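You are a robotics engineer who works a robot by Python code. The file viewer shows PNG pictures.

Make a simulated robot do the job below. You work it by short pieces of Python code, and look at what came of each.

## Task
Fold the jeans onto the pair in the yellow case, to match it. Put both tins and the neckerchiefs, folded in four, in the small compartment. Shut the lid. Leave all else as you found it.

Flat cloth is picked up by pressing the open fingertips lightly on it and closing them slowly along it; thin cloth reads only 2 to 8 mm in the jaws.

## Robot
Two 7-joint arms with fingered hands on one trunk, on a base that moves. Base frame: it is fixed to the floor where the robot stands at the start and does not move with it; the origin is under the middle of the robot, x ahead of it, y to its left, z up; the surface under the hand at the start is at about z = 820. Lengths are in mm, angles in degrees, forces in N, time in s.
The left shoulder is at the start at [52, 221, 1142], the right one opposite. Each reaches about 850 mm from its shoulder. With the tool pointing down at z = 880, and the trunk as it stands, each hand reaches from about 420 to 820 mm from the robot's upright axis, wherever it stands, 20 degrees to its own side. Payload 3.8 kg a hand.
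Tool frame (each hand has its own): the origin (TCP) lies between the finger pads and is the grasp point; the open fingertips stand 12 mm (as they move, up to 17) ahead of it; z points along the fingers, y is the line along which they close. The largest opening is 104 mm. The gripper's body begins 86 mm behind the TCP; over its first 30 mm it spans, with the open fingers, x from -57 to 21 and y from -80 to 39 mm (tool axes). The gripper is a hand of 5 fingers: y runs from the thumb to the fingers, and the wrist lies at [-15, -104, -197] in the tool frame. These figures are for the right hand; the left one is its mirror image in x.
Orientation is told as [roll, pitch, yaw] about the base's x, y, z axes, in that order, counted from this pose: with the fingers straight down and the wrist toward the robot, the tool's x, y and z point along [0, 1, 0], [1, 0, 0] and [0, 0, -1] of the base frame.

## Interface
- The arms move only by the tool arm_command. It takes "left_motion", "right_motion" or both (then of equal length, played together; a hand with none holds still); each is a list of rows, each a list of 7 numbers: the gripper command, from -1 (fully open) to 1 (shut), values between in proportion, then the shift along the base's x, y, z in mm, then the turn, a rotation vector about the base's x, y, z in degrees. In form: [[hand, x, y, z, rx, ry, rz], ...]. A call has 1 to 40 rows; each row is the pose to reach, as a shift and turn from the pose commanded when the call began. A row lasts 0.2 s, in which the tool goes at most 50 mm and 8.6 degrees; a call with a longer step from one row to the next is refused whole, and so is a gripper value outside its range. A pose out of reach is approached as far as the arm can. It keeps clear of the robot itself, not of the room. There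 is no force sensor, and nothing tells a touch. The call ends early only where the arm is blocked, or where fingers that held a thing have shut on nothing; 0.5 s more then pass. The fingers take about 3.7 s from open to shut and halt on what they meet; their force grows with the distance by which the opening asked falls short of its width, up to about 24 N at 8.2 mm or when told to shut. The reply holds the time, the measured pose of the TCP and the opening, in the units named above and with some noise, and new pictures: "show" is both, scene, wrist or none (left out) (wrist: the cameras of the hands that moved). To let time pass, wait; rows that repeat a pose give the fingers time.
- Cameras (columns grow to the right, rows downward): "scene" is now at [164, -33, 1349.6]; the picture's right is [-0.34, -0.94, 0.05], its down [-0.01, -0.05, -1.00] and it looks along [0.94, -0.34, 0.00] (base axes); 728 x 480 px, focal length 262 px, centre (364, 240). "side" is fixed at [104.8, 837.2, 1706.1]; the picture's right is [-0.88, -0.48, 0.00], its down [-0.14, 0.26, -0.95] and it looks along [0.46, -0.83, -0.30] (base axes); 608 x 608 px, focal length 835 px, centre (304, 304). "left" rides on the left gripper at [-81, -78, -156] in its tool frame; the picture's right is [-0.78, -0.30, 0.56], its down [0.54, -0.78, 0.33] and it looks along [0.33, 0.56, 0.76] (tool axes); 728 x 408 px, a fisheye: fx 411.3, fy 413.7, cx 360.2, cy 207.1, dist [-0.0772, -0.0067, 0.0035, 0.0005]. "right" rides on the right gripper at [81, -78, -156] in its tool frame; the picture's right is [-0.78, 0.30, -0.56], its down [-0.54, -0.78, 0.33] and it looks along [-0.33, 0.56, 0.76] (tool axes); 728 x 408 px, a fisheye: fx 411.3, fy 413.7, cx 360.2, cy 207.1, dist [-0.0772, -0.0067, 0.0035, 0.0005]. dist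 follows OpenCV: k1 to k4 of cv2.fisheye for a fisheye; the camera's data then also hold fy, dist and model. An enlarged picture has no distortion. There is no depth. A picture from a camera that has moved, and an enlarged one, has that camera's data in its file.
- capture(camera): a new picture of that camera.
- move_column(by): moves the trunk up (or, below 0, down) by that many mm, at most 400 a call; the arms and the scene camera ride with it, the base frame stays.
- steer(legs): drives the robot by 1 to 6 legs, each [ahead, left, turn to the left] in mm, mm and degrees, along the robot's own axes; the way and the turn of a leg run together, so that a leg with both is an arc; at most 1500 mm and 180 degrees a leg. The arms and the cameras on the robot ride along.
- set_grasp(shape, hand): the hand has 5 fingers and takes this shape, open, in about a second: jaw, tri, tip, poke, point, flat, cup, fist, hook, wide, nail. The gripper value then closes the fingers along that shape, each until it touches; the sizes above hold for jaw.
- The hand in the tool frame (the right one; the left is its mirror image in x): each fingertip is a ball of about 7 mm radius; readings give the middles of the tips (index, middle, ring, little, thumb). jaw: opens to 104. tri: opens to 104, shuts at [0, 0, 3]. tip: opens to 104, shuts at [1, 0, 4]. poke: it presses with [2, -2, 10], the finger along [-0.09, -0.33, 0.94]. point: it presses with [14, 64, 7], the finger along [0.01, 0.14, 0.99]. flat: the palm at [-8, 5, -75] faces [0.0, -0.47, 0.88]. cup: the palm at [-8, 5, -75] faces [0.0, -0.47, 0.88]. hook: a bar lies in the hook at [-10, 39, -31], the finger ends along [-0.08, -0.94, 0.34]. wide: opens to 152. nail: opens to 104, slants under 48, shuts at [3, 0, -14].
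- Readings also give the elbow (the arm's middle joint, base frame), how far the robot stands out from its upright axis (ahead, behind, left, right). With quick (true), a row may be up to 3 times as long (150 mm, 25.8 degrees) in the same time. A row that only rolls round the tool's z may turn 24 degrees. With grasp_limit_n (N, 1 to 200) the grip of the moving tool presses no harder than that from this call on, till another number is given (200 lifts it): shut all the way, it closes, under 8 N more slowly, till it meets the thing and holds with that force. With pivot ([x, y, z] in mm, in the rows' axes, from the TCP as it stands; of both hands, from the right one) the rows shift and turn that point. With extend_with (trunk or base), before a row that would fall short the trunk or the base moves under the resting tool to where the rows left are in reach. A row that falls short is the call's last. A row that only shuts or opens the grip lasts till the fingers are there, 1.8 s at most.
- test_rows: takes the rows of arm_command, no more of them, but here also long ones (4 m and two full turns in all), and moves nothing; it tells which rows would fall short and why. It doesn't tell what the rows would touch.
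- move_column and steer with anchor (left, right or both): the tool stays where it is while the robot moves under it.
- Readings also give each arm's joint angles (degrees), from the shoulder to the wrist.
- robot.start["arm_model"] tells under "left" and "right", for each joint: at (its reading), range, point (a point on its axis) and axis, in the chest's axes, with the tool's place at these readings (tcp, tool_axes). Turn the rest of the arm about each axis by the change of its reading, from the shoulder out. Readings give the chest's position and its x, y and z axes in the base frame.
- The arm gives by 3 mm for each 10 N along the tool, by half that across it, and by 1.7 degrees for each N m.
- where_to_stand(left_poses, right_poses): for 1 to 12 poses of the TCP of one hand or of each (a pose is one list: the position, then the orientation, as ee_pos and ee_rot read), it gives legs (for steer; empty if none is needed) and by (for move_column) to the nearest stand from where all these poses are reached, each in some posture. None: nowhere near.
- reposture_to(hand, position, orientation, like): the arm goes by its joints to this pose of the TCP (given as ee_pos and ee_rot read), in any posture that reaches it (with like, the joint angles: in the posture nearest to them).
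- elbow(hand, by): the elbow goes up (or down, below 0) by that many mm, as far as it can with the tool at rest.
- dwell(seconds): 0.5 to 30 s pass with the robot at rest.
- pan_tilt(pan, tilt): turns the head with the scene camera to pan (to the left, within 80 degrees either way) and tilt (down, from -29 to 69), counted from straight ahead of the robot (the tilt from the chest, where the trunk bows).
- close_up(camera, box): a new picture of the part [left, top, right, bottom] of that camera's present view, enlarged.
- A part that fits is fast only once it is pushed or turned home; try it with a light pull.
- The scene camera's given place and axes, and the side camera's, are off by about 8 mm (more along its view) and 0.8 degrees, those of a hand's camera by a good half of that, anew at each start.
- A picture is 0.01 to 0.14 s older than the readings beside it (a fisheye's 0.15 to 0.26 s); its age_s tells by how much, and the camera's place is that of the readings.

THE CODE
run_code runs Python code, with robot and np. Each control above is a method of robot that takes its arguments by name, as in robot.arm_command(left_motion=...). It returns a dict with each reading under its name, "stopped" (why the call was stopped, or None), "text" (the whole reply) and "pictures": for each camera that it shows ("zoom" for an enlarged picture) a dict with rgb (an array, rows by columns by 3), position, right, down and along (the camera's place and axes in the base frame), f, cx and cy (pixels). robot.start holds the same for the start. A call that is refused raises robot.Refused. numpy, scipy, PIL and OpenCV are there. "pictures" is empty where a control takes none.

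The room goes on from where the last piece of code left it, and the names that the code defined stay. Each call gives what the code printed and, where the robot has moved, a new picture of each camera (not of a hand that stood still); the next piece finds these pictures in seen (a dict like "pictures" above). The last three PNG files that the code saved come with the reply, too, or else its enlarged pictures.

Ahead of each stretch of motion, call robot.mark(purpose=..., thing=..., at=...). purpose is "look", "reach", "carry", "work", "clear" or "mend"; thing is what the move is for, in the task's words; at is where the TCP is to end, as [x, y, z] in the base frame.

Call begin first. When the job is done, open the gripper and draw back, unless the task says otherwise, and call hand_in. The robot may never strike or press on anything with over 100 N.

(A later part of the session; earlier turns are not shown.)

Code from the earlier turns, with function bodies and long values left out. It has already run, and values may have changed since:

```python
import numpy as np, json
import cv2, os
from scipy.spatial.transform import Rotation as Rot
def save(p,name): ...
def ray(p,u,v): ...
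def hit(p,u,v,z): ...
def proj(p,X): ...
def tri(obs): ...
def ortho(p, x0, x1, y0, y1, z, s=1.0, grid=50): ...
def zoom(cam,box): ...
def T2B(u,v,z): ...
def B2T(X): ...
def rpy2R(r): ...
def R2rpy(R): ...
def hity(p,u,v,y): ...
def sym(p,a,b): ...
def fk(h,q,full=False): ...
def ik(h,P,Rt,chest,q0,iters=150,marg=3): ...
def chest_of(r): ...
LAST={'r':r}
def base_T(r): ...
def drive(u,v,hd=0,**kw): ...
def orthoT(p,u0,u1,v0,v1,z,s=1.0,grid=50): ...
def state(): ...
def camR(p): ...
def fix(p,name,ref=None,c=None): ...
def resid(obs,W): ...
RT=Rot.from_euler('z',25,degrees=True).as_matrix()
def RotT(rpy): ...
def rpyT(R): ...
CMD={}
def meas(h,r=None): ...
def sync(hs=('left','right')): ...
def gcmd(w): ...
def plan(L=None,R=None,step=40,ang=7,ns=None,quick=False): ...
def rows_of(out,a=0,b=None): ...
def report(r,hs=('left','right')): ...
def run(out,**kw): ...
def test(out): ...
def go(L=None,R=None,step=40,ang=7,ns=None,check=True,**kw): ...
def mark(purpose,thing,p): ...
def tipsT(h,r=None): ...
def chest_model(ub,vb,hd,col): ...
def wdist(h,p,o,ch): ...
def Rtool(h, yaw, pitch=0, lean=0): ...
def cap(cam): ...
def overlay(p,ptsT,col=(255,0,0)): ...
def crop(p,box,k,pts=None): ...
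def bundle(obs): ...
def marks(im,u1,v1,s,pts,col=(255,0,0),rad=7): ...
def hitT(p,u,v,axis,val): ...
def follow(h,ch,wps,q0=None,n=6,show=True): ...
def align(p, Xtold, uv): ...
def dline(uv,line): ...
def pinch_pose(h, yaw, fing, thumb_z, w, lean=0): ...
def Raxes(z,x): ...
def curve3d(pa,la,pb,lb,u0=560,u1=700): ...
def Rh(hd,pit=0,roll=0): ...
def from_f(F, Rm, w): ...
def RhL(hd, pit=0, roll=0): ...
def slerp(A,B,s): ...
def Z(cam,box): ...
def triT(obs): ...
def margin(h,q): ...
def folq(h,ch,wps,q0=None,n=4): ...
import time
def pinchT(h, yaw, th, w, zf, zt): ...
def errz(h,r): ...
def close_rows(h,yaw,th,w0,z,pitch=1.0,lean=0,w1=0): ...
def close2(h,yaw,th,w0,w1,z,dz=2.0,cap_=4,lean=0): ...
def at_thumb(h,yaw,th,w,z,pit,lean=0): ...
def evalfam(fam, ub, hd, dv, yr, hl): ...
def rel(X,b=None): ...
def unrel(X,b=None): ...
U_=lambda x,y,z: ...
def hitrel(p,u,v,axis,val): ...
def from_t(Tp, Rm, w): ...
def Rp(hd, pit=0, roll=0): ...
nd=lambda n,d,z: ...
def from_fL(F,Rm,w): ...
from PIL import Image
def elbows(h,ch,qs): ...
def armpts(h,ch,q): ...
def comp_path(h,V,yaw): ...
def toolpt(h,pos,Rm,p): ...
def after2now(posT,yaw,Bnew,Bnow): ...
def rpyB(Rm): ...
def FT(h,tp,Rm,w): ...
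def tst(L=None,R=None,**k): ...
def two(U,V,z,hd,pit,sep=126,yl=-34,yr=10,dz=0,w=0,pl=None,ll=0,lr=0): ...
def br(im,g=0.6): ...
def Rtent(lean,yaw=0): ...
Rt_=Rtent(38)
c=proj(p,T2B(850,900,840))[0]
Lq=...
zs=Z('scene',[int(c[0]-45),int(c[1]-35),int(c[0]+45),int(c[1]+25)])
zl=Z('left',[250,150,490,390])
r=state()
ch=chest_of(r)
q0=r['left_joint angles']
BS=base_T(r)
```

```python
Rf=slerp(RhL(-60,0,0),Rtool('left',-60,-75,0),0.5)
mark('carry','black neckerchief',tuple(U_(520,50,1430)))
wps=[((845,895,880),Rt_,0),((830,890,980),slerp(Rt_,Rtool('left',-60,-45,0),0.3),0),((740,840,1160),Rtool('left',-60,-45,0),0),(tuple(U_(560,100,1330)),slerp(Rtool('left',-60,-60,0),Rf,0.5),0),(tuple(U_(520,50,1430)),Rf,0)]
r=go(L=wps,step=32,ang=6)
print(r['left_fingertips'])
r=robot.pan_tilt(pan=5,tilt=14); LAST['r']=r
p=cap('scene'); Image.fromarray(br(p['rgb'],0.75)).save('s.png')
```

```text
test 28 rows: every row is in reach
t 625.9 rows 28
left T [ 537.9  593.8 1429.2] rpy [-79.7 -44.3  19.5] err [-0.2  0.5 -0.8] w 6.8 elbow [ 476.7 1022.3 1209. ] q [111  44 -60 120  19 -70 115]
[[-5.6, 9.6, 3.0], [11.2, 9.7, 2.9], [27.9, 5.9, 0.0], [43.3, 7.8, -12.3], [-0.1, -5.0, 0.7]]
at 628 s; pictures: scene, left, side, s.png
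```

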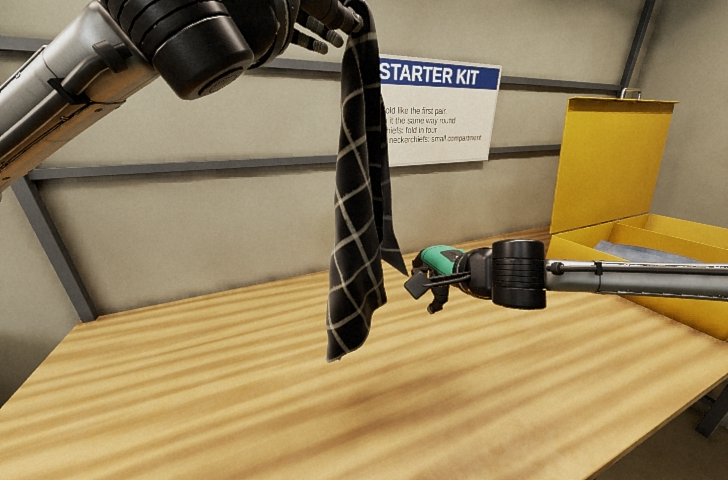

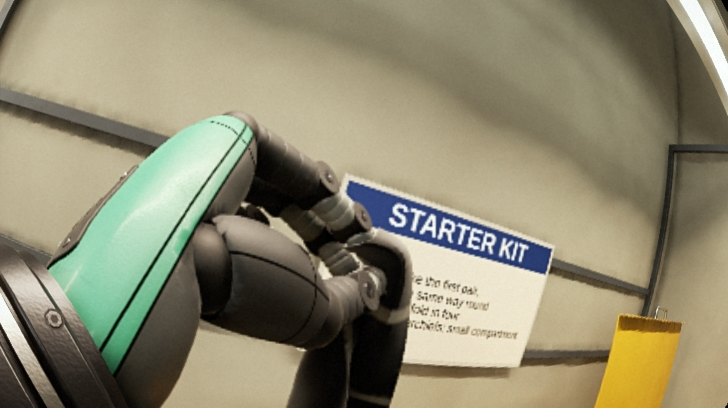

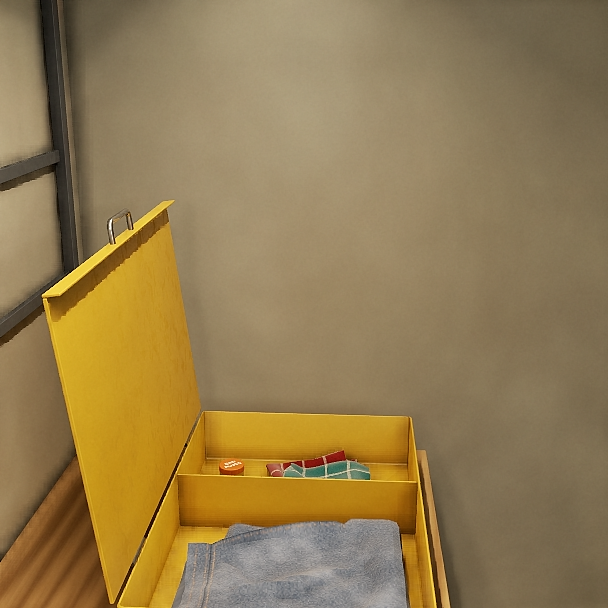

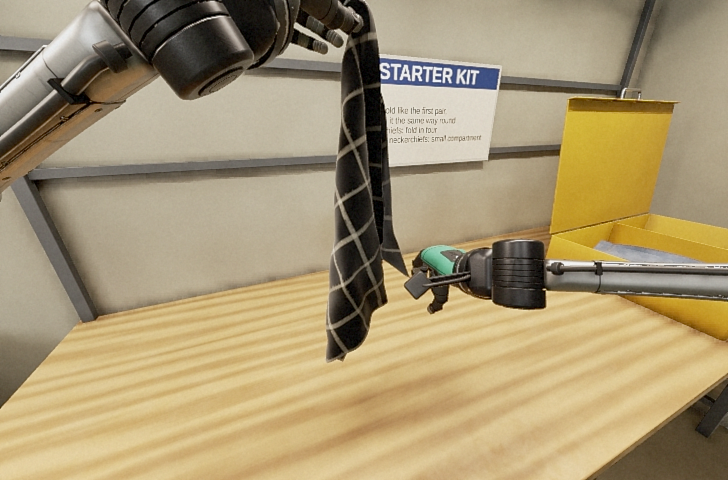

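```python
zs=Z('scene',[320,190,440,370]); Image.fromarray(br(zs['rgb'],0.7)).save('zs.png')
pr=cap('right'); Image.fromarray(br(pr['rgb'],0.8)).save('pr.png')
zt=Z('scene',[300,0,420,200]); Image.fromarray(br(zt['rgb'],0.7)).save('zt.png')
```

```text
at 629 s; pictures: zs.png, pr.png, zt.png
```

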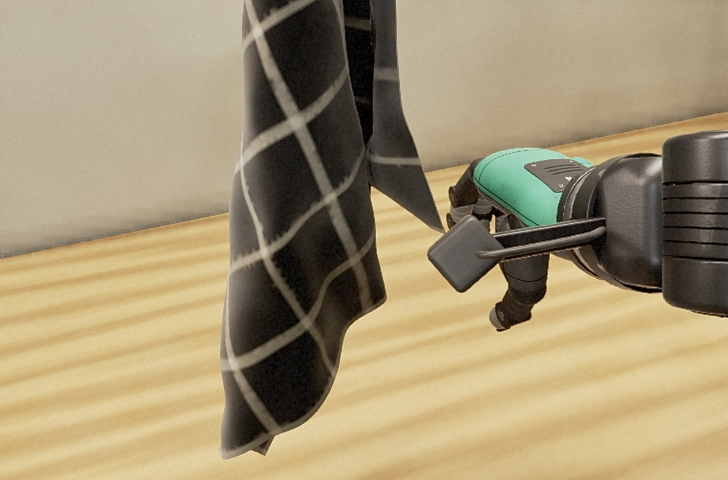

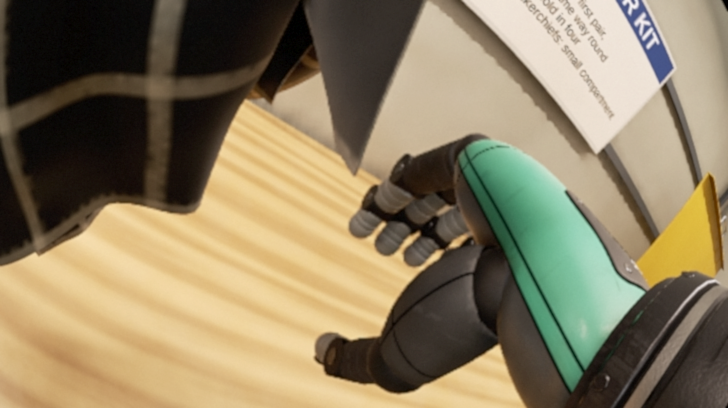

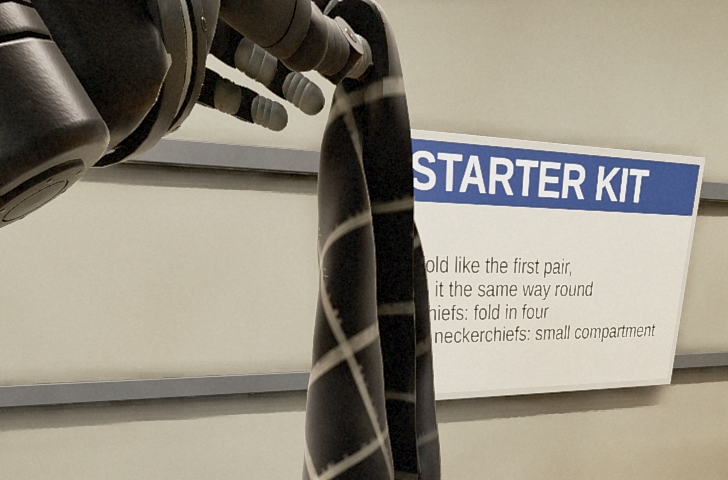

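```python
X,e=triT([(zs,443,233),(pr,355,175)]); print(X,e,rel(X,BS))
print('side fold',triT([(zs,385,298),(pr,198,208)]))
for z_ in (1050,1065,1080,1095): print(z_,hitT(zs,443,233,2,z_),hitT(pr,355,175,2,z_))
print(B2T(pr['position']),B2T(zs['position']),rel(B2T(pr['position']),BS))
za=Z('right',[180,0,460,220]); Image.fromarray(br(za['rgb'],0.7)).save('za.png')
zb=Z('scene',[360,195,430,290]); Image.fromarray(br(zb['rgb'],0.6)).save('zb.png')
zc=Z('left',[300,190,460,350]); Image.fromarray(br(zc['rgb'],0.6)).save('zc.png')
```

```text
[ 475.3  537.3 1121.4] [0.1 0.1] [[ 489.1  -28.3 1121.4]]
side fold (array([ 526.2,  546. , 1050.6]), array([2., 2.]))
1050 [ 578.5  470.7 1050. ] [ 614.3  463.4 1050. ]
1065 [ 556.8  484.7 1065. ] [ 585.1  478.9 1065. ]
1080 [ 535.1  498.7 1080. ] [ 555.9  494.5 1080. ]
1095 [ 513.4  512.7 1095. ] [ 526.6  510.  1095. ]
[ 420.3  566.6 1149.6] [ 195.4  717.8 1315.1] [[ 426.8  -26.9 1149.6]]
at 629 s; pictures: za.png, zb.png, zc.png
```

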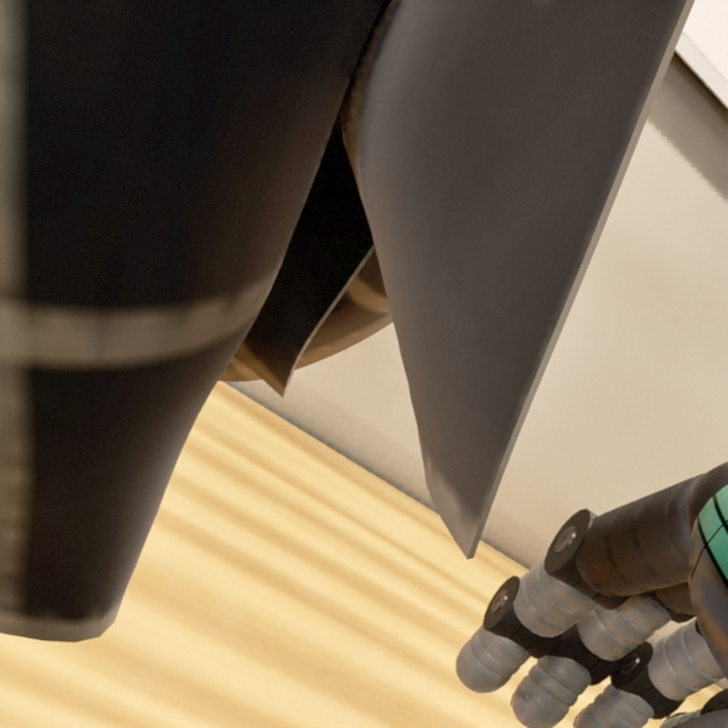

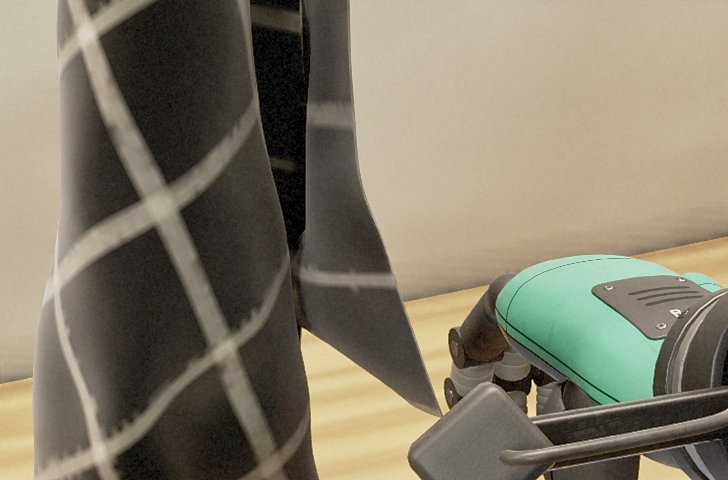

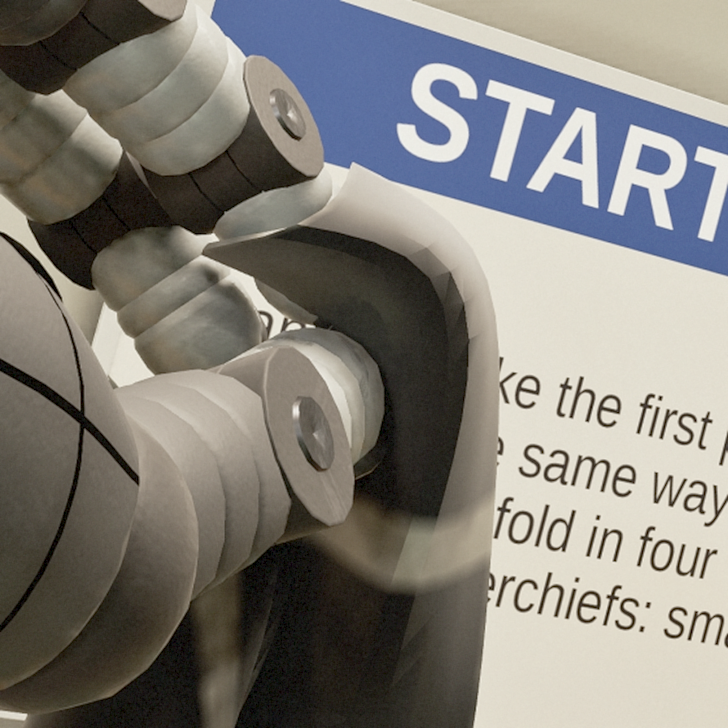

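```python
H=BS[2]
Rr1=Rh(H+50,0,0)
q0=state()['right_joint angles']
Rq=[(tuple(U_(580,-150,1050)),slerp(CMD['right'][1],Rr1,0.25),50),(tuple(U_(550,-180,1090)),slerp(CMD['right'][1],Rr1,0.7),50),(tuple(U_(530,-140,1112)),Rr1,50)]
print(folq('right',ch,[x[:2] for x in Rq]+[(tuple(U_(610,-10,1120)),Rr1)],q0))
Lq=[(tuple(U_(525,52,1430)),Rf,0),(tuple(U_(590,58,1430)),Rf,0),(tuple(U_(620,60,1430)),Rf,0)]
o=plan(Lq,Rq,step=25,ang=7)
if test(o):
    mark('reach','black neckerchief',tuple(U_(600,-10,1120)))
    r=run(o)
    time.sleep(1.0)
    zs=Z('scene',[340,180,440,300]); Image.fromarray(br(zs['rgb'],0.65)).save('zs.png')
    pr=cap('right'); Image.fromarray(br(pr['rgb'],0.75)).save('pr.png')
```

```text
(np.float64(0.030774001547670907), 3.0721312541673456, [array([ 120,   69, -111,  122,   36,  -35,   91]), array([ 105,   84, -101,  132,    6,  -29,  148]), array([ 41,  71, -40, 140,  -7, -48, 169]), array([ 58,  34, -53, 118, -10, -57, 152])])
test 16 rows: every row is in reach
t 633.6 rows 16
left T [ 632.7  557.5 1429.6] rpy [-79.7 -44.4  19.5] err [ 0.7  0.3 -0.4] w 6.8 elbow [ 483.3  994.  1199.9] q [109  39 -64 101  14 -55 114]
right T [ 461.2  420.2 1111.9] rpy [ 89.9  -0.1 -66.8] err [-0.3  1.  -0.1] w 48.7 elbow [ -48.4  279.9 1072.2] q [ 48  73 -47 140  -8 -48 172]
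at 634 s; pictures: scene, right, left, side, zs.png, pr.png
```

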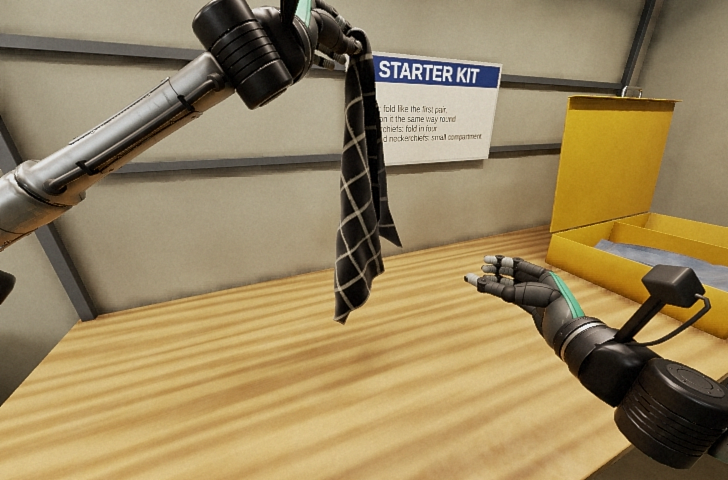

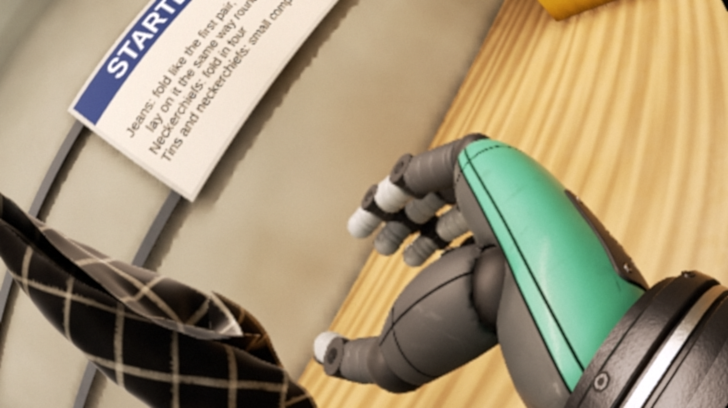

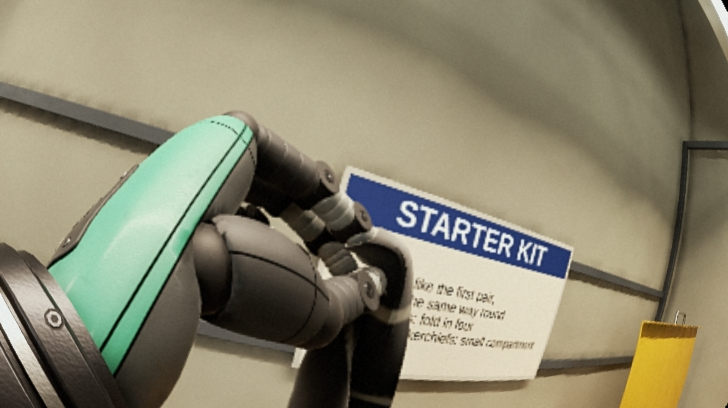

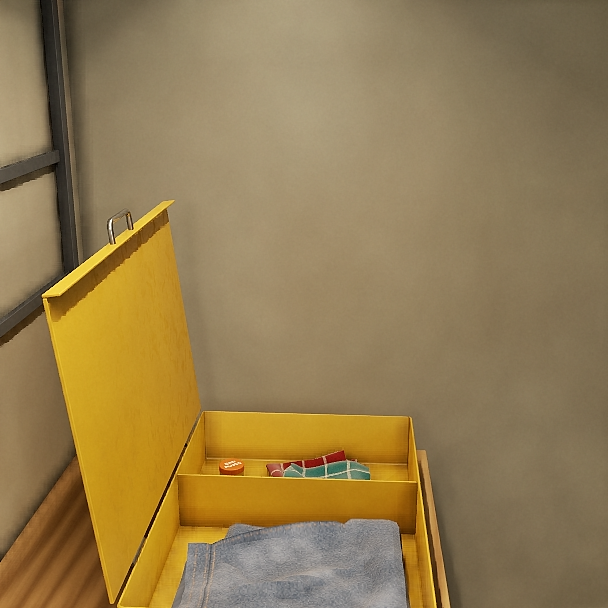

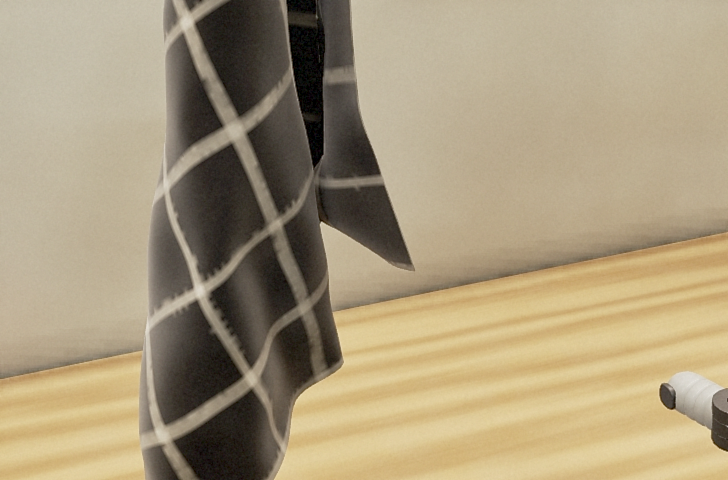

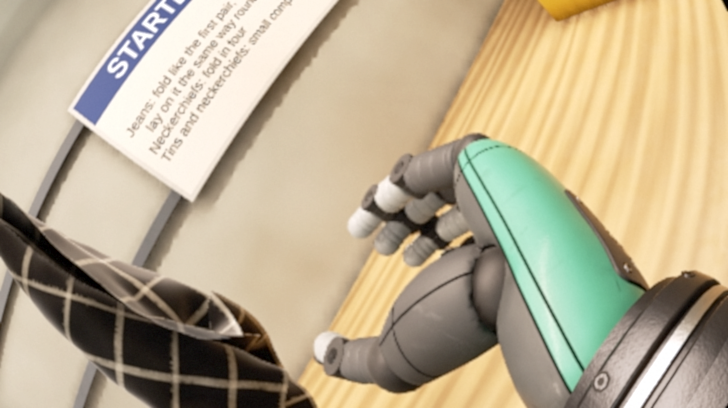

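```python
zr=Z('right',[110,230,300,400]); Image.fromarray(br(zr['rgb'],0.75)).save('zr.png')
zs=Z('scene',[365,195,420,260]); Image.fromarray(br(zs['rgb'],0.6)).save('zs.png')
```

```text
at 634 s; pictures: zr.png, zs.png
```

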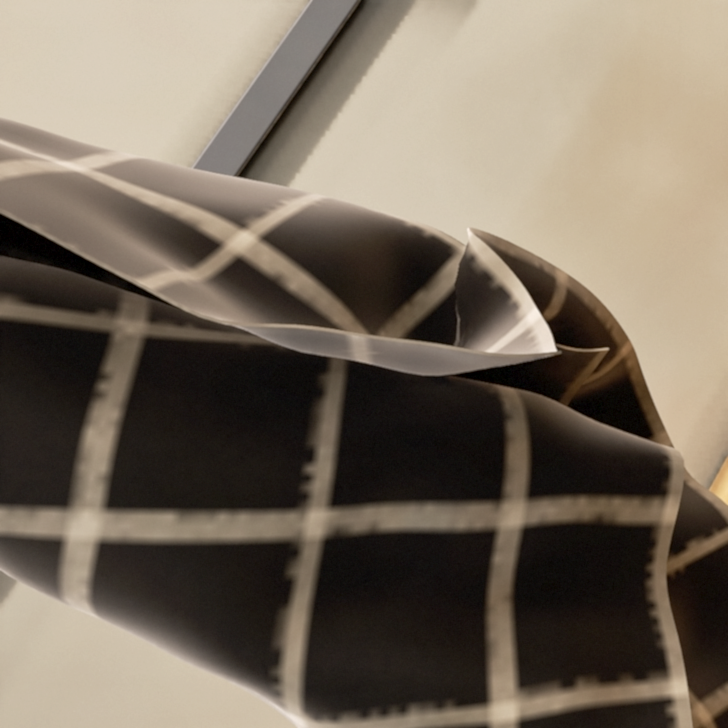

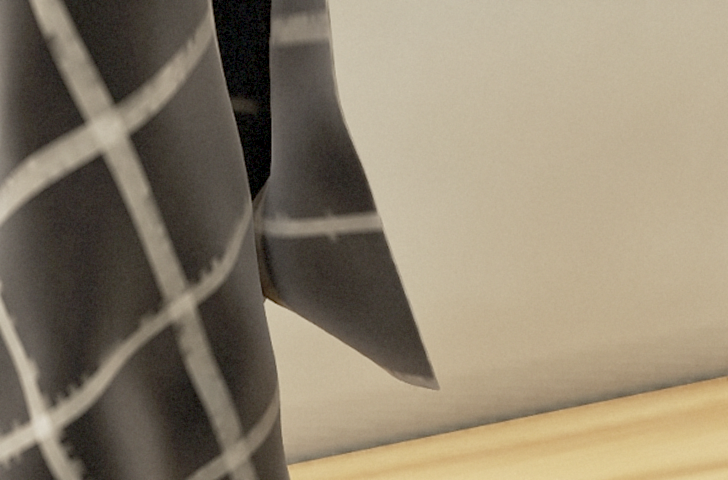

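```python
def R_(X): return np.round(rel(X,BS)[0],1)
for n,a,b in [('tip',(555,352),(438,388)),('L1 edge',(357,335),(382,220)),('L1 edge alt',(366,361),(382,220)),('L1 in',(366,361),(265,228)),('L1 in alt',(357,335),(265,228)),('L2 edge',(140,284),(330,25)),('fold',(435,375),(265,298)),('bend',(470,230),(395,375)),('bodycorner',(678,455),(290,480))]:
    X,e=triT([(zr,*a),(zs,*b)]); print(n,R_(X),e)
print(R_(B2T(zr['position'])),R_(B2T(zs['position'])))
# epipolar lines of some right-cam points in the scene zoom
im=br(zs['rgb'],0.6).copy()
for (u,v),col in [((470,230),(255,0,0)),((457,345),(0,255,0)),((605,349),(0,0,255)),((505,348),(255,255,0)),((435,375),(255,0,255)),((235,325),(0,255,255))]:
    d=zr['along']+zr['right']*(u-zr['cx'])/zr['f']+zr['down']*(v-zr['cy'])/zr['f']; d=np.array(d)/np.linalg.norm(d)
    for t in range(220,420,10):
        q=proj(zs,np.array(zr['position'])+d*t)[0]
        if np.all(np.isfinite(q)) and abs(q).max()<3000: cv2.circle(im,(int(q[0]),int(q[1])),4 if t%50==0 else 2,col,-1)
Image.fromarray(im).save('e.png')
```

```text
tip [ 599.1  -24.2 1117. ] [0.7 0.7]
L1 edge [ 592.9   -8.9 1162. ] [0.1 0.1]
L1 edge alt [ 588.8   -8.3 1160.1] [3.2 3.2]
L1 in [ 616.4   19.1 1151.9] [0.5 0.5]
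L1 in alt [ 620.8   18.4 1154. ] [4. 4.]
L2 edge [ 593.3    4.  1208.7] [0.1 0.1]
fold [ 621.6   19.  1132.1] [1.5 1.5]
bend [ 617.9  -20.2 1132.2] [20.2 20.2]
bodycorner [ 630.6   12.2 1064.1] [8.8 8.8]
[ 370.8 -210.2 1193.4] [ 158.8    6.4 1312.8]
at 634 s; pictures: e.png
```

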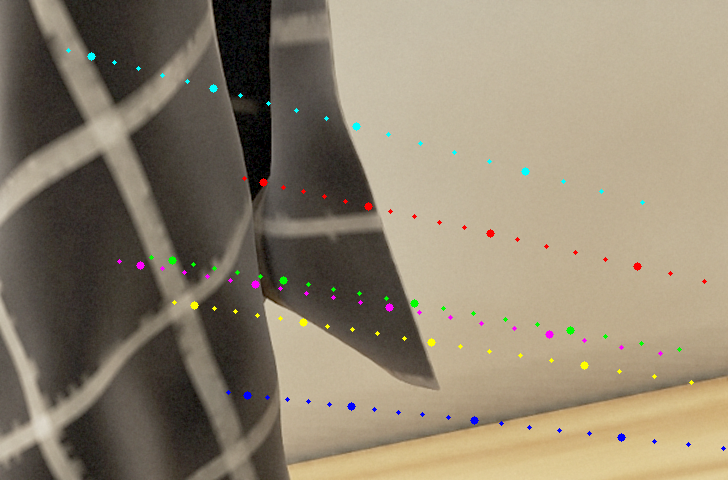

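```python
def Rrel(zv,yv):
    Rz=Rot.from_euler('z',BS[2],degrees=True).as_matrix()
    z=np.array(zv,float); z/=np.linalg.norm(z); y=np.array(yv,float); y-=z*(y@z); y/=np.linalg.norm(y)
    return Raxes(Rz@z,Rz@np.cross(y,z))
zv=np.array([0.74,0.67,-0.03]); nv=np.array([-0.65,0.70,-0.25])
Rg=Rrel(zv,-nv); print(RT.T@Rg, RT.T@Rr1)
P=np.array([611,-1,1134.]); zv/=np.linalg.norm(zv); nv/=np.linalg.norm(nv)
pre=P-zv*48-nv*6
o=plan(R=[(tuple(U_(*(P-zv*90-nv*15))),Rg,32),(tuple(U_(*pre)),Rg,28)],step=25,ang=6)
o2=plan(R=[(tuple(U_(*(P-zv*90-nv*15))),Rg,32),(tuple(U_(*pre)),Rg,28),(tuple(U_(*P)),Rg,28)],step=25,ang=6)
if test(o2):
    r=run(o)
    zs=Z('scene',[360,195,440,275]); Image.fromarray(br(zs['rgb'],0.6)).save('zs.png')
    zr=Z('right',[190,170,420,400]); Image.fromarray(br(zr['rgb'],0.75)).save('zr.png')
    print(np.round(rel(tipsT('right'),BS),1))
```

```text
[[-0.   0.3  1. ]
 [ 0.3 -0.9  0.3]
 [ 1.   0.3 -0. ]] [[ 0.   0.4  0.9]
 [ 0.  -0.9  0.4]
 [ 1.   0.   0. ]]
test 8 rows: every row is in reach
t 636.0 rows 6
right T [ 552.7  488.6 1137.4] rpy [ 88.2 -14.8 -74.2] err [0.9 0.2 0.4] w 26.7 elbow [ 99.2 333.3 985.1] q [ 55  38 -53 125 -22 -64 145]
[[ 596.4  -48.4 1148.1]
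 [ 598.5  -51.9 1132.3]
 [ 598.7  -58.2 1116.3]
 [ 593.3  -72.1 1102.3]
 [ 567.8  -19.1 1130.9]]
at 636 s; pictures: scene, right, side, zs.png, zr.png
```

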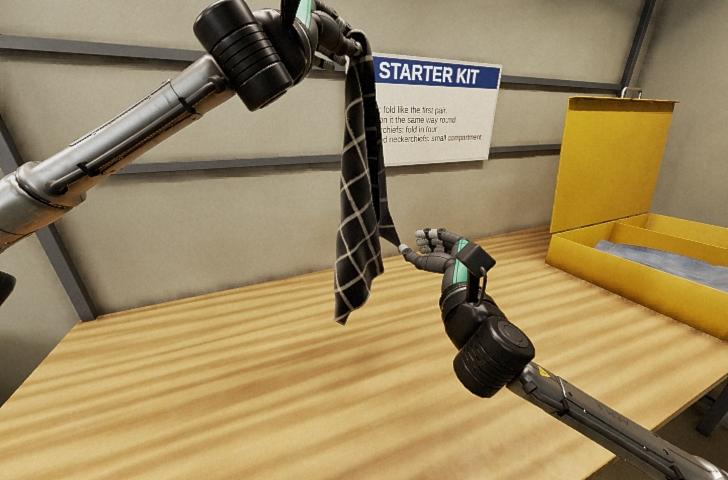

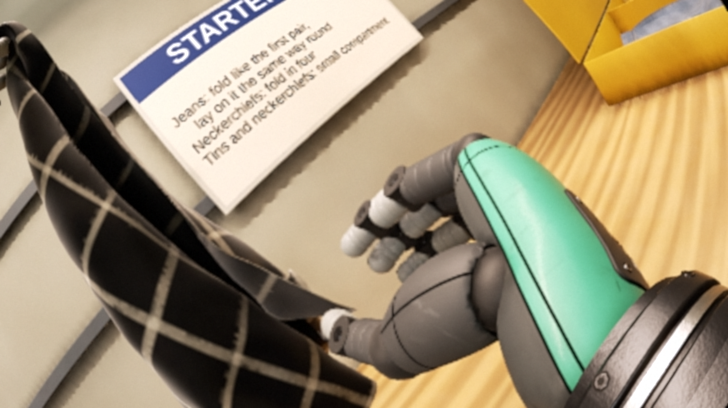

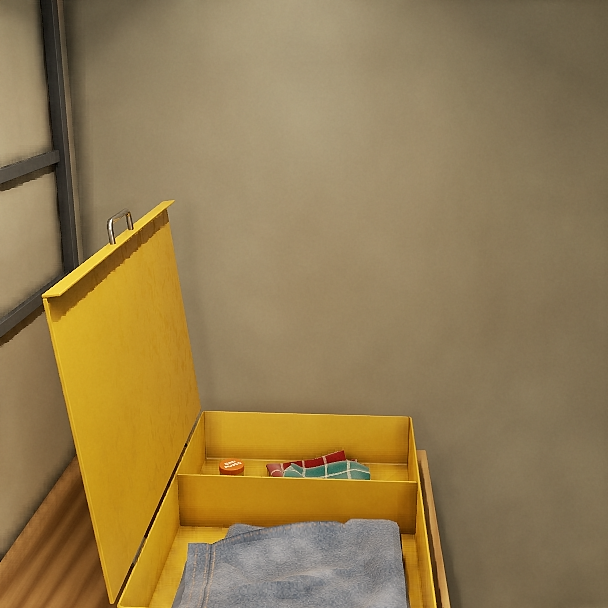

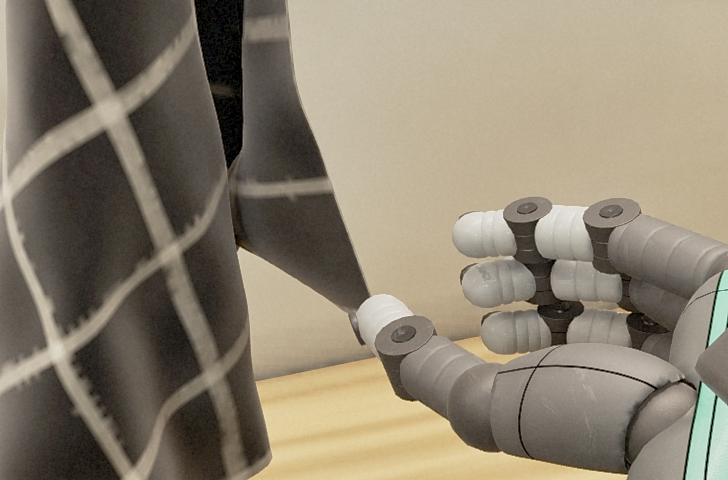

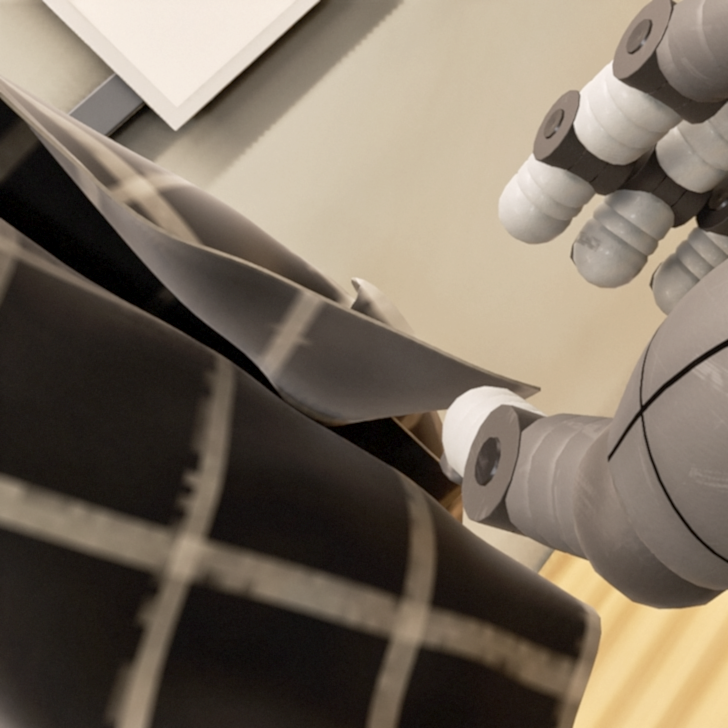

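```python
pos,Rm=CMD['right']
def tool(X): return np.round(Rm.T@(T2B(*X)-pos),1)
for n,a,b in [('tip',(540,388),(372,322)),('L1 edge',(316,293),(330,184)),('L1 in',(265,370),(235,187)),('fold',(335,424),(238,245)),('thumb',(480,425),(382,318)),('index',(535,212),(476,235)),('middle',(605,255),(484,283)),('body x',(185,558),(108,108)),('body x2',(412,628),(170,254)),('bodycorner',(598,615),(270,458))]:
    X,e=triT([(zr,*a),(zs,*b)]); print(n,R_(X),e,tool(X))
```

```text
tip [ 603.6  -22.6 1116.2] [2.6 2.6] [-20.6   0.   28.6]
L1 edge [ 591.9   -8.4 1163.7] [1.3 1.3] [30.  -5.8 28. ]
L1 in [ 620.1   19.9 1152.8] [1.7 1.7] [ 21.2 -10.2  68.2]
fold [ 622.8   19.1 1132.9] [2.1 2.1] [  1.3 -12.8  70.2]
thumb [ 560.1  -22.4 1136.5] [2. 2.] [  5.5 -23.5  -4.2]
index [ 578.1  -48.9 1152.9] [0.5 0.5] [13.2 11.3 -9.1]
middle [ 579.8  -52.4 1138.1] [1. 1.] [-2.1 11.2 -9.7]
body x [ 625.9   60.6 1154.2] [19.6 19.6] [ 30.1 -35.   99.8]
body x2 [ 615.6   36.8 1111.4] [18. 18.] [-14.7 -35.6  77.5]
bodycorner [ 626.1    9.  1055.6] [2.9 2.9] [-76.  -23.1  68.2]
at 636 s; pictures: none, as the robot has not moved
```

```python
def tmove(h,d): 
    pos,Rm=CMD[h]; return tuple(B2T(pos+Rm@np.array(d,float)))
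mark('reach','black neckerchief',tmove('right',(3,3,58)))
r=go(R=[(tmove('right',(2,4,30)),Rg,26),(tmove('right',(3,3,58)),Rg,22)],ns=[2,2])
zs=Z('scene',[360,195,440,275]); Image.fromarray(br(zs['rgb'],0.6)).save('zs.png')
zr=Z('right',[230,170,460,400]); Image.fromarray(br(zr['rgb'],0.75)).save('zr.png')
```

```text
test 4 rows: every row is in reach
t 637.4 rows 4
right T [ 609.2  502.1 1138.8] rpy [ 88.3 -14.8 -74.2] err [ 0.8  0.3 -0.1] w 21.4 elbow [146.5 358.9 987. ] q [ 60  28 -56 113 -24 -62 145]
at 638 s; pictures: scene, right, side, zs.png, zr.png
```

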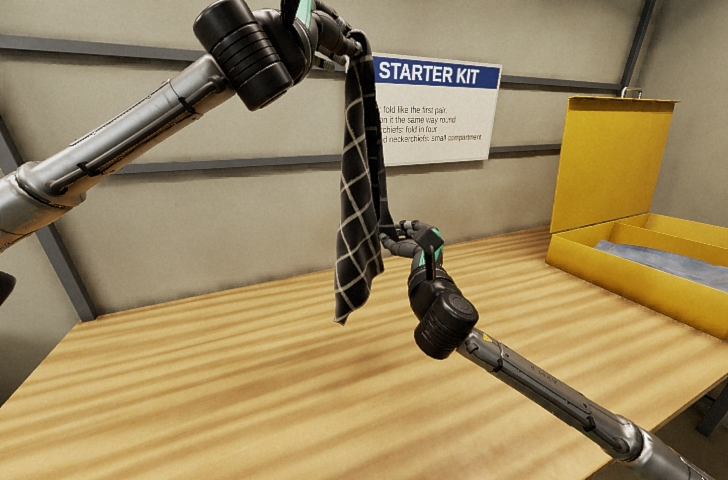

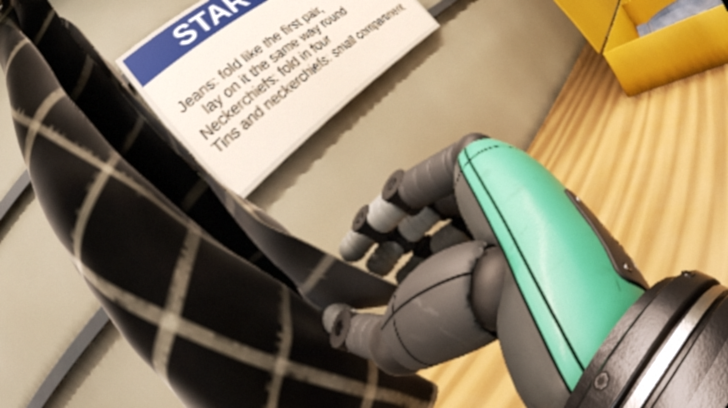

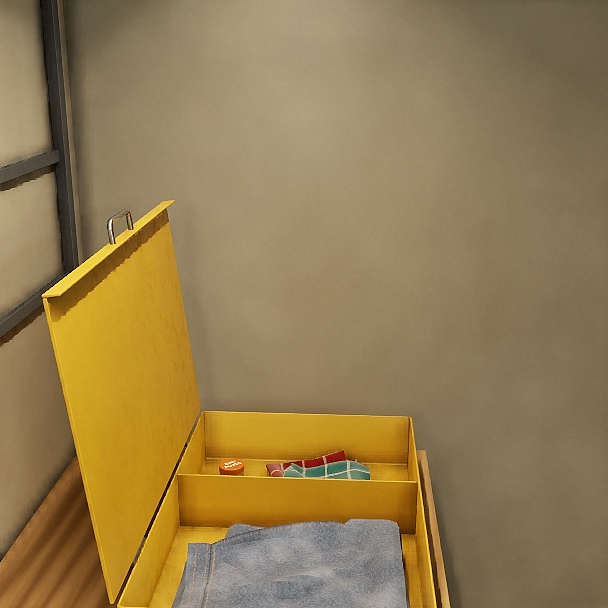

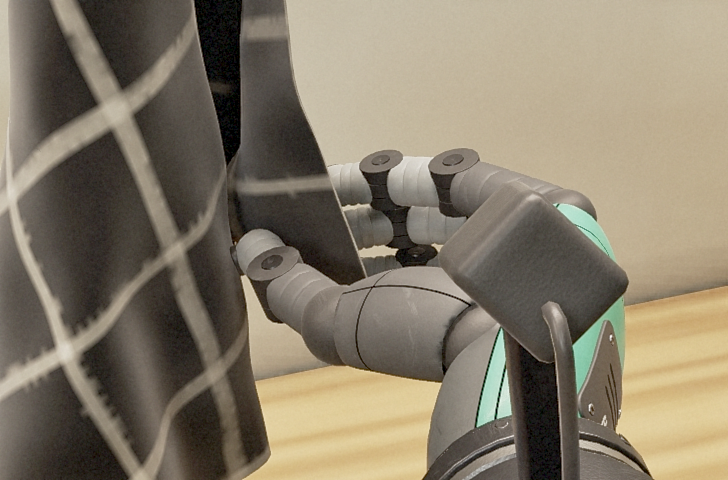

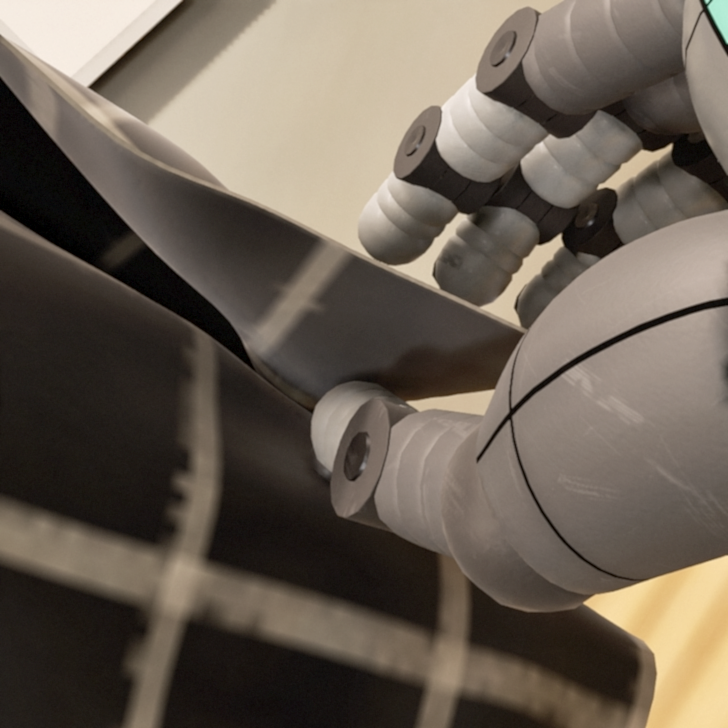

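```python
p1=tmove('right',(4,-1,-2))
r=go(R=[(p1,Rg,0),(p1,Rg,0)],ns=[4,2],grasp_limit_n=15)
print(r['right_fingertips'])
zs=Z('scene',[360,195,440,275]); Image.fromarray(br(zs['rgb'],0.6)).save('zs.png')
zr=Z('right',[230,170,460,400]); Image.fromarray(br(zr['rgb'],0.75)).save('zr.png')
print(state()['left_fingertips'])
```

```text
test 6 rows: every row is in reach
t 639.6 rows 6
right T [ 606.6  502.9 1142. ] rpy [ 88.2 -14.8 -74.2] err [ 0.6 -0.3 -0.6] w 5.9 elbow [145.8 358.  986.9] q [ 60  28 -55 113 -24 -62 144]
[[7.6, 8.2, 2.2], [-10.5, 6.9, 1.1], [-28.7, 5.2, -0.1], [-43.1, 6.9, -12.6], [-0.2, -3.8, 0.0]]
[[-5.6, 9.6, 3.0], [11.2, 9.7, 2.9], [27.9, 5.9, 0.0], [43.3, 7.8, -12.3], [-0.1, -5.0, 0.7]]
at 641 s; pictures: scene, right, side, zs.png, zr.png
```

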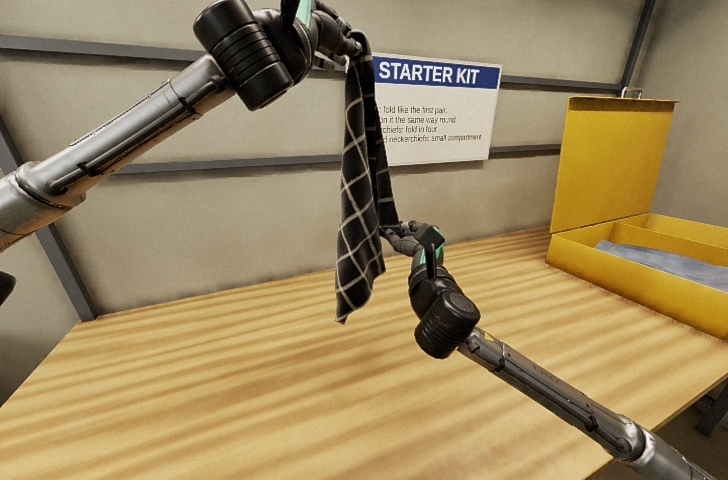

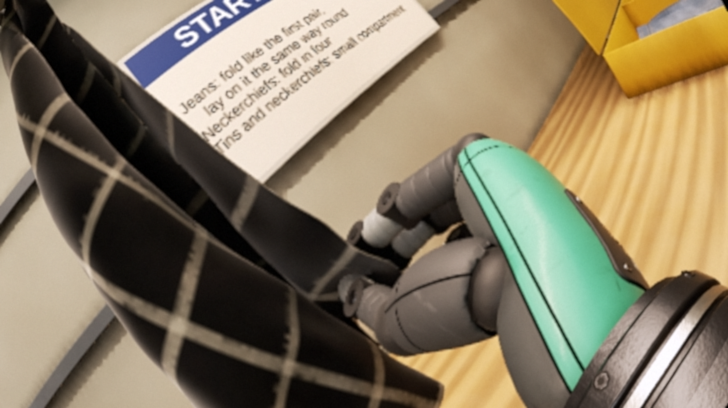

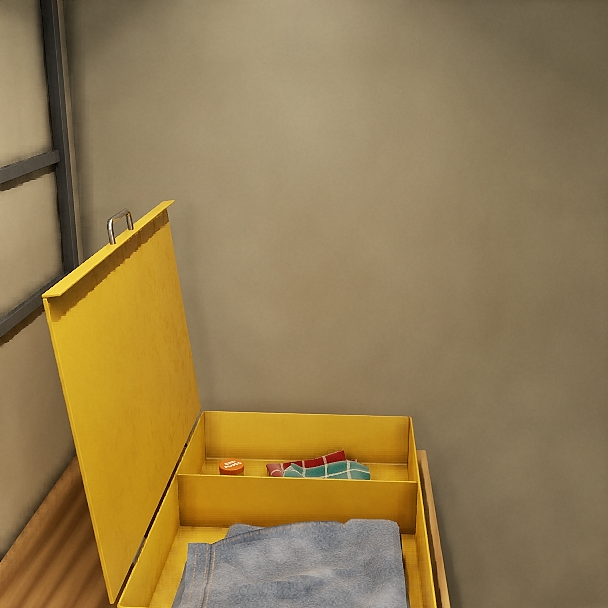

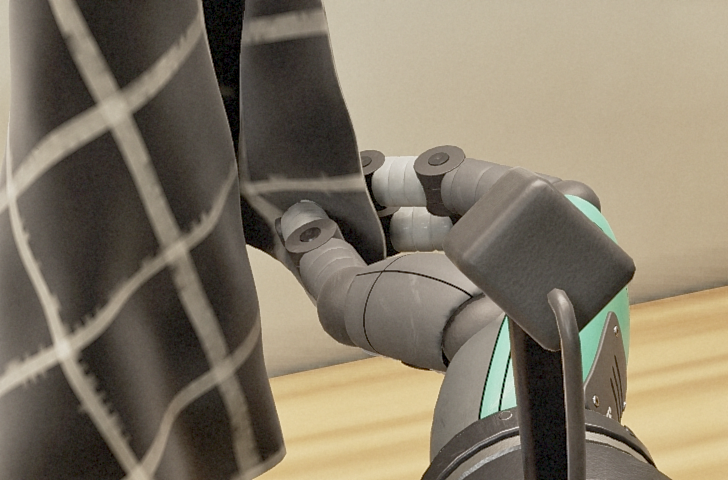

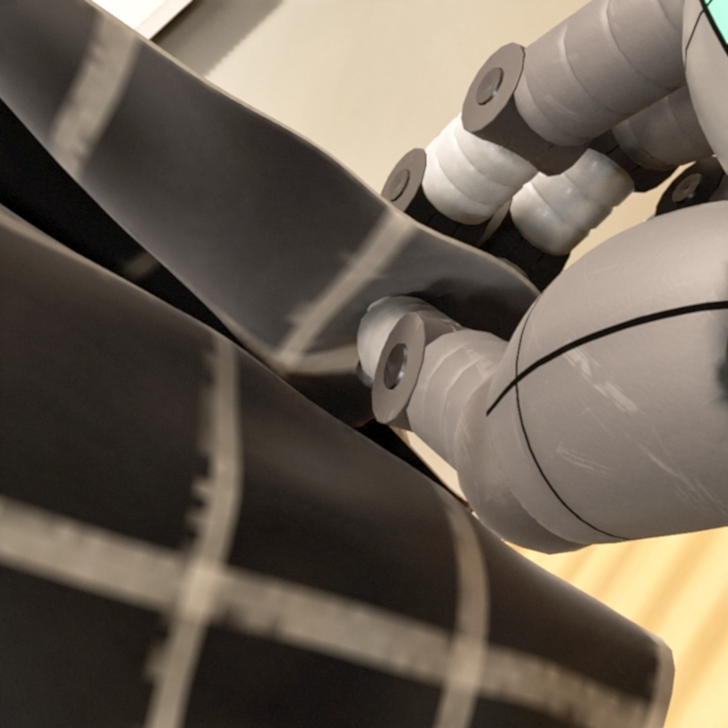

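```python
Bf=(-23,685,-49.5)
def now(posT,yaw): return after2now(posT,yaw,Bf,BS)
pL,yL=now((535,345,1300),-62); pR,yR=now((262,345,1295),-58)
RLe=Rtool('left',yL,-62,-10); RRe=Rtool('right',yR,-58,-8)
L0=B2T(CMD['left'][0]); R0=B2T(CMD['right'][0]); Ls=[];Rs=[]
d0=L0-R0; d1=np.array(pL)-np.array(pR); m0=(L0+R0)/2; m1=(np.array(pL)+np.array(pR))/2
for s in (0.15,0.35,0.55,0.78,1.0):
    d=d0/np.linalg.norm(d0)*(1-s)+d1/np.linalg.norm(d1)*s; d/=np.linalg.norm(d)
    sep=np.interp(s,[0,0.15,0.6,1],[294,280,268,np.linalg.norm(d1)]); m=m0*(1-s)+m1*s
    Ls.append((tuple(m+d*sep/2),slerp(CMD['left'][1],RLe,s),0)); Rs.append((tuple(m-d*sep/2),slerp(CMD['right'][1],RRe,s),0))
    print(R_(Ls[-1][0]),R_(Rs[-1][0]))
r=state(); ch=chest_of(r)
print(folq('left',ch,[x[:2] for x in Ls],r['left_joint angles'])); print(folq('right',ch,[x[:2] for x in Rs],r['right_joint angles']))
o=plan(Ls,Rs,step=20,ang=6); test(o)
```

```text
[ 622.2   85.8 1419.6] [ 592.5   -4.8 1156.3]
[ 628.8  123.8 1402.1] [ 550.6  -14.9 1178.3]
[ 634.4  157.8 1371.5] [ 509.7  -21.1 1213.4]
[ 632.5  186.3 1331.7] [ 470.9  -17.5 1258.3]
[ 620.9  203.5 1300. ] [ 443.6   -4.1 1295. ]
(np.float64(0.1703027916125138), 33.94827206456347, [array([110,  44, -65, 103,  19, -50, 107]), array([111,  51, -68, 103,  25, -42,  97]), array([111,  58, -71, 104,  29, -34,  88]), array([112,  65, -76, 106,  32, -27,  77]), array([114,  70, -81, 110,  36, -24,  66])])
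(np.float64(0.02894458724651125), 3.0, [array([ 64,  31, -57, 121, -19, -70, 132]), array([ 70,  34, -59, 129, -12, -81, 117]), array([ 79,  33, -59, 135,  -5, -94, 101]), array([  92,   27,  -58,  135,    4, -107,   84]), array([ 116,   25,  -69,  131,   22, -112,   81])])
test 14 rows: every row is in reach
at 641 s; pictures: scene, side
```

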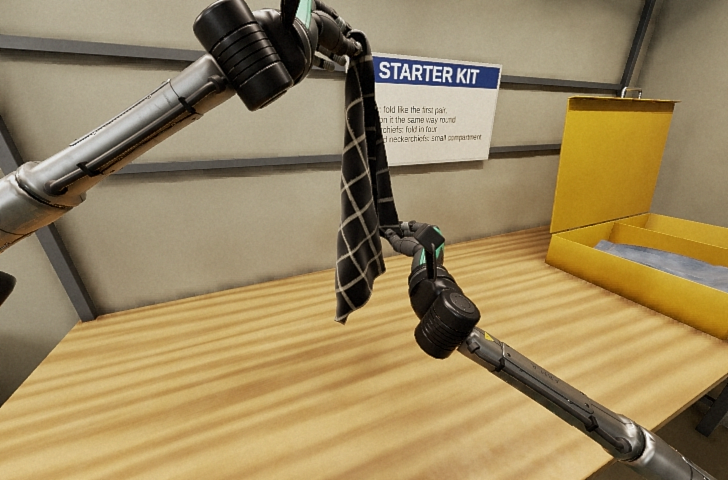

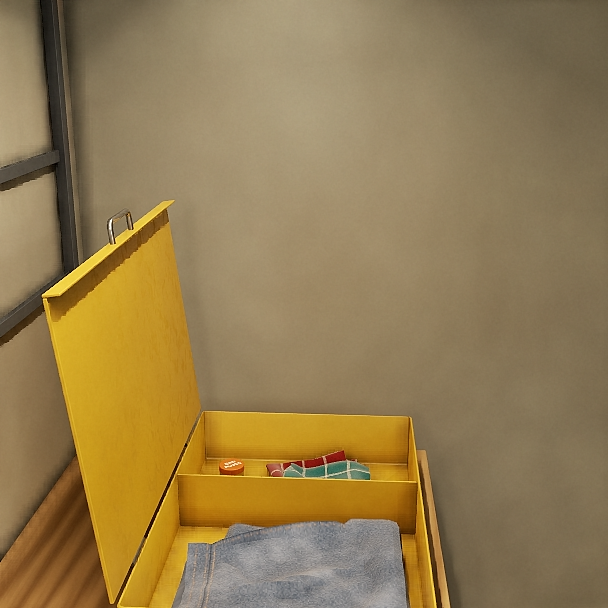

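```python
pL,yL=now((538,330,1300),-62); pR,yR=now((262,330,1295),-50)
RLe=Rtool('left',yL,-62,-10); RRe=Rtool('right',yR,-55,-8)
Ls=[];Rs=[]
d1=np.array(pL)-np.array(pR); m1=(np.array(pL)+np.array(pR))/2
for s in (0.15,0.35,0.55,0.78,1.0):
    d=d0/np.linalg.norm(d0)*(1-s)+d1/np.linalg.norm(d1)*s; d/=np.linalg.norm(d)
    sep=np.interp(s,[0,0.15,0.6,1],[294,280,268,np.linalg.norm(d1)]); m=m0*(1-s)+m1*s
    Ls.append((tuple(m+d*sep/2),slerp(CMD['left'][1],RLe,s),0)); Rs.append((tuple(m-d*sep/2),slerp(CMD['right'][1],RRe,s),0))
mark('work','black neckerchief',pL)
r=go(Ls,Rs,step=16,ang=5)
time.sleep(1)
print(r['left_fingertips'])
zs=Z('scene',[220,20,460,330]); Image.fromarray(br(zs['rgb'],0.65)).save('zs.png')
zc=Z('left',[290,170,470,350]); Image.fromarray(br(zc['rgb'],0.6)).save('zc.png')
```

```text
Traceback (most recent call last):
  File "code279", line 8, in <module>
    Ls.append((tuple(m+d*sep/2),slerp(CMD['left'][1],RLe,s),0)); Rs.append((tuple(m-d*sep/2),slerp(CMD['right'][1],RRe,s),0))
                                ~~~~~^^^^^^^^^^^^^^^^^^^^^^
  File "code119", line 5, in slerp
    def slerp(A,B,s): return Rot.from_rotvec(s*Rot.from_matrix(B@A.T).as_rotvec()).as_matrix()@A
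                                               ~~~~~~~~~~~~~~~^^^^^^^
ValueError: Expected `matrix` to have shape (3, 3) or (N, 3, 3), got (3,)
at 641 s; pictures: none, as the robot has not moved
```

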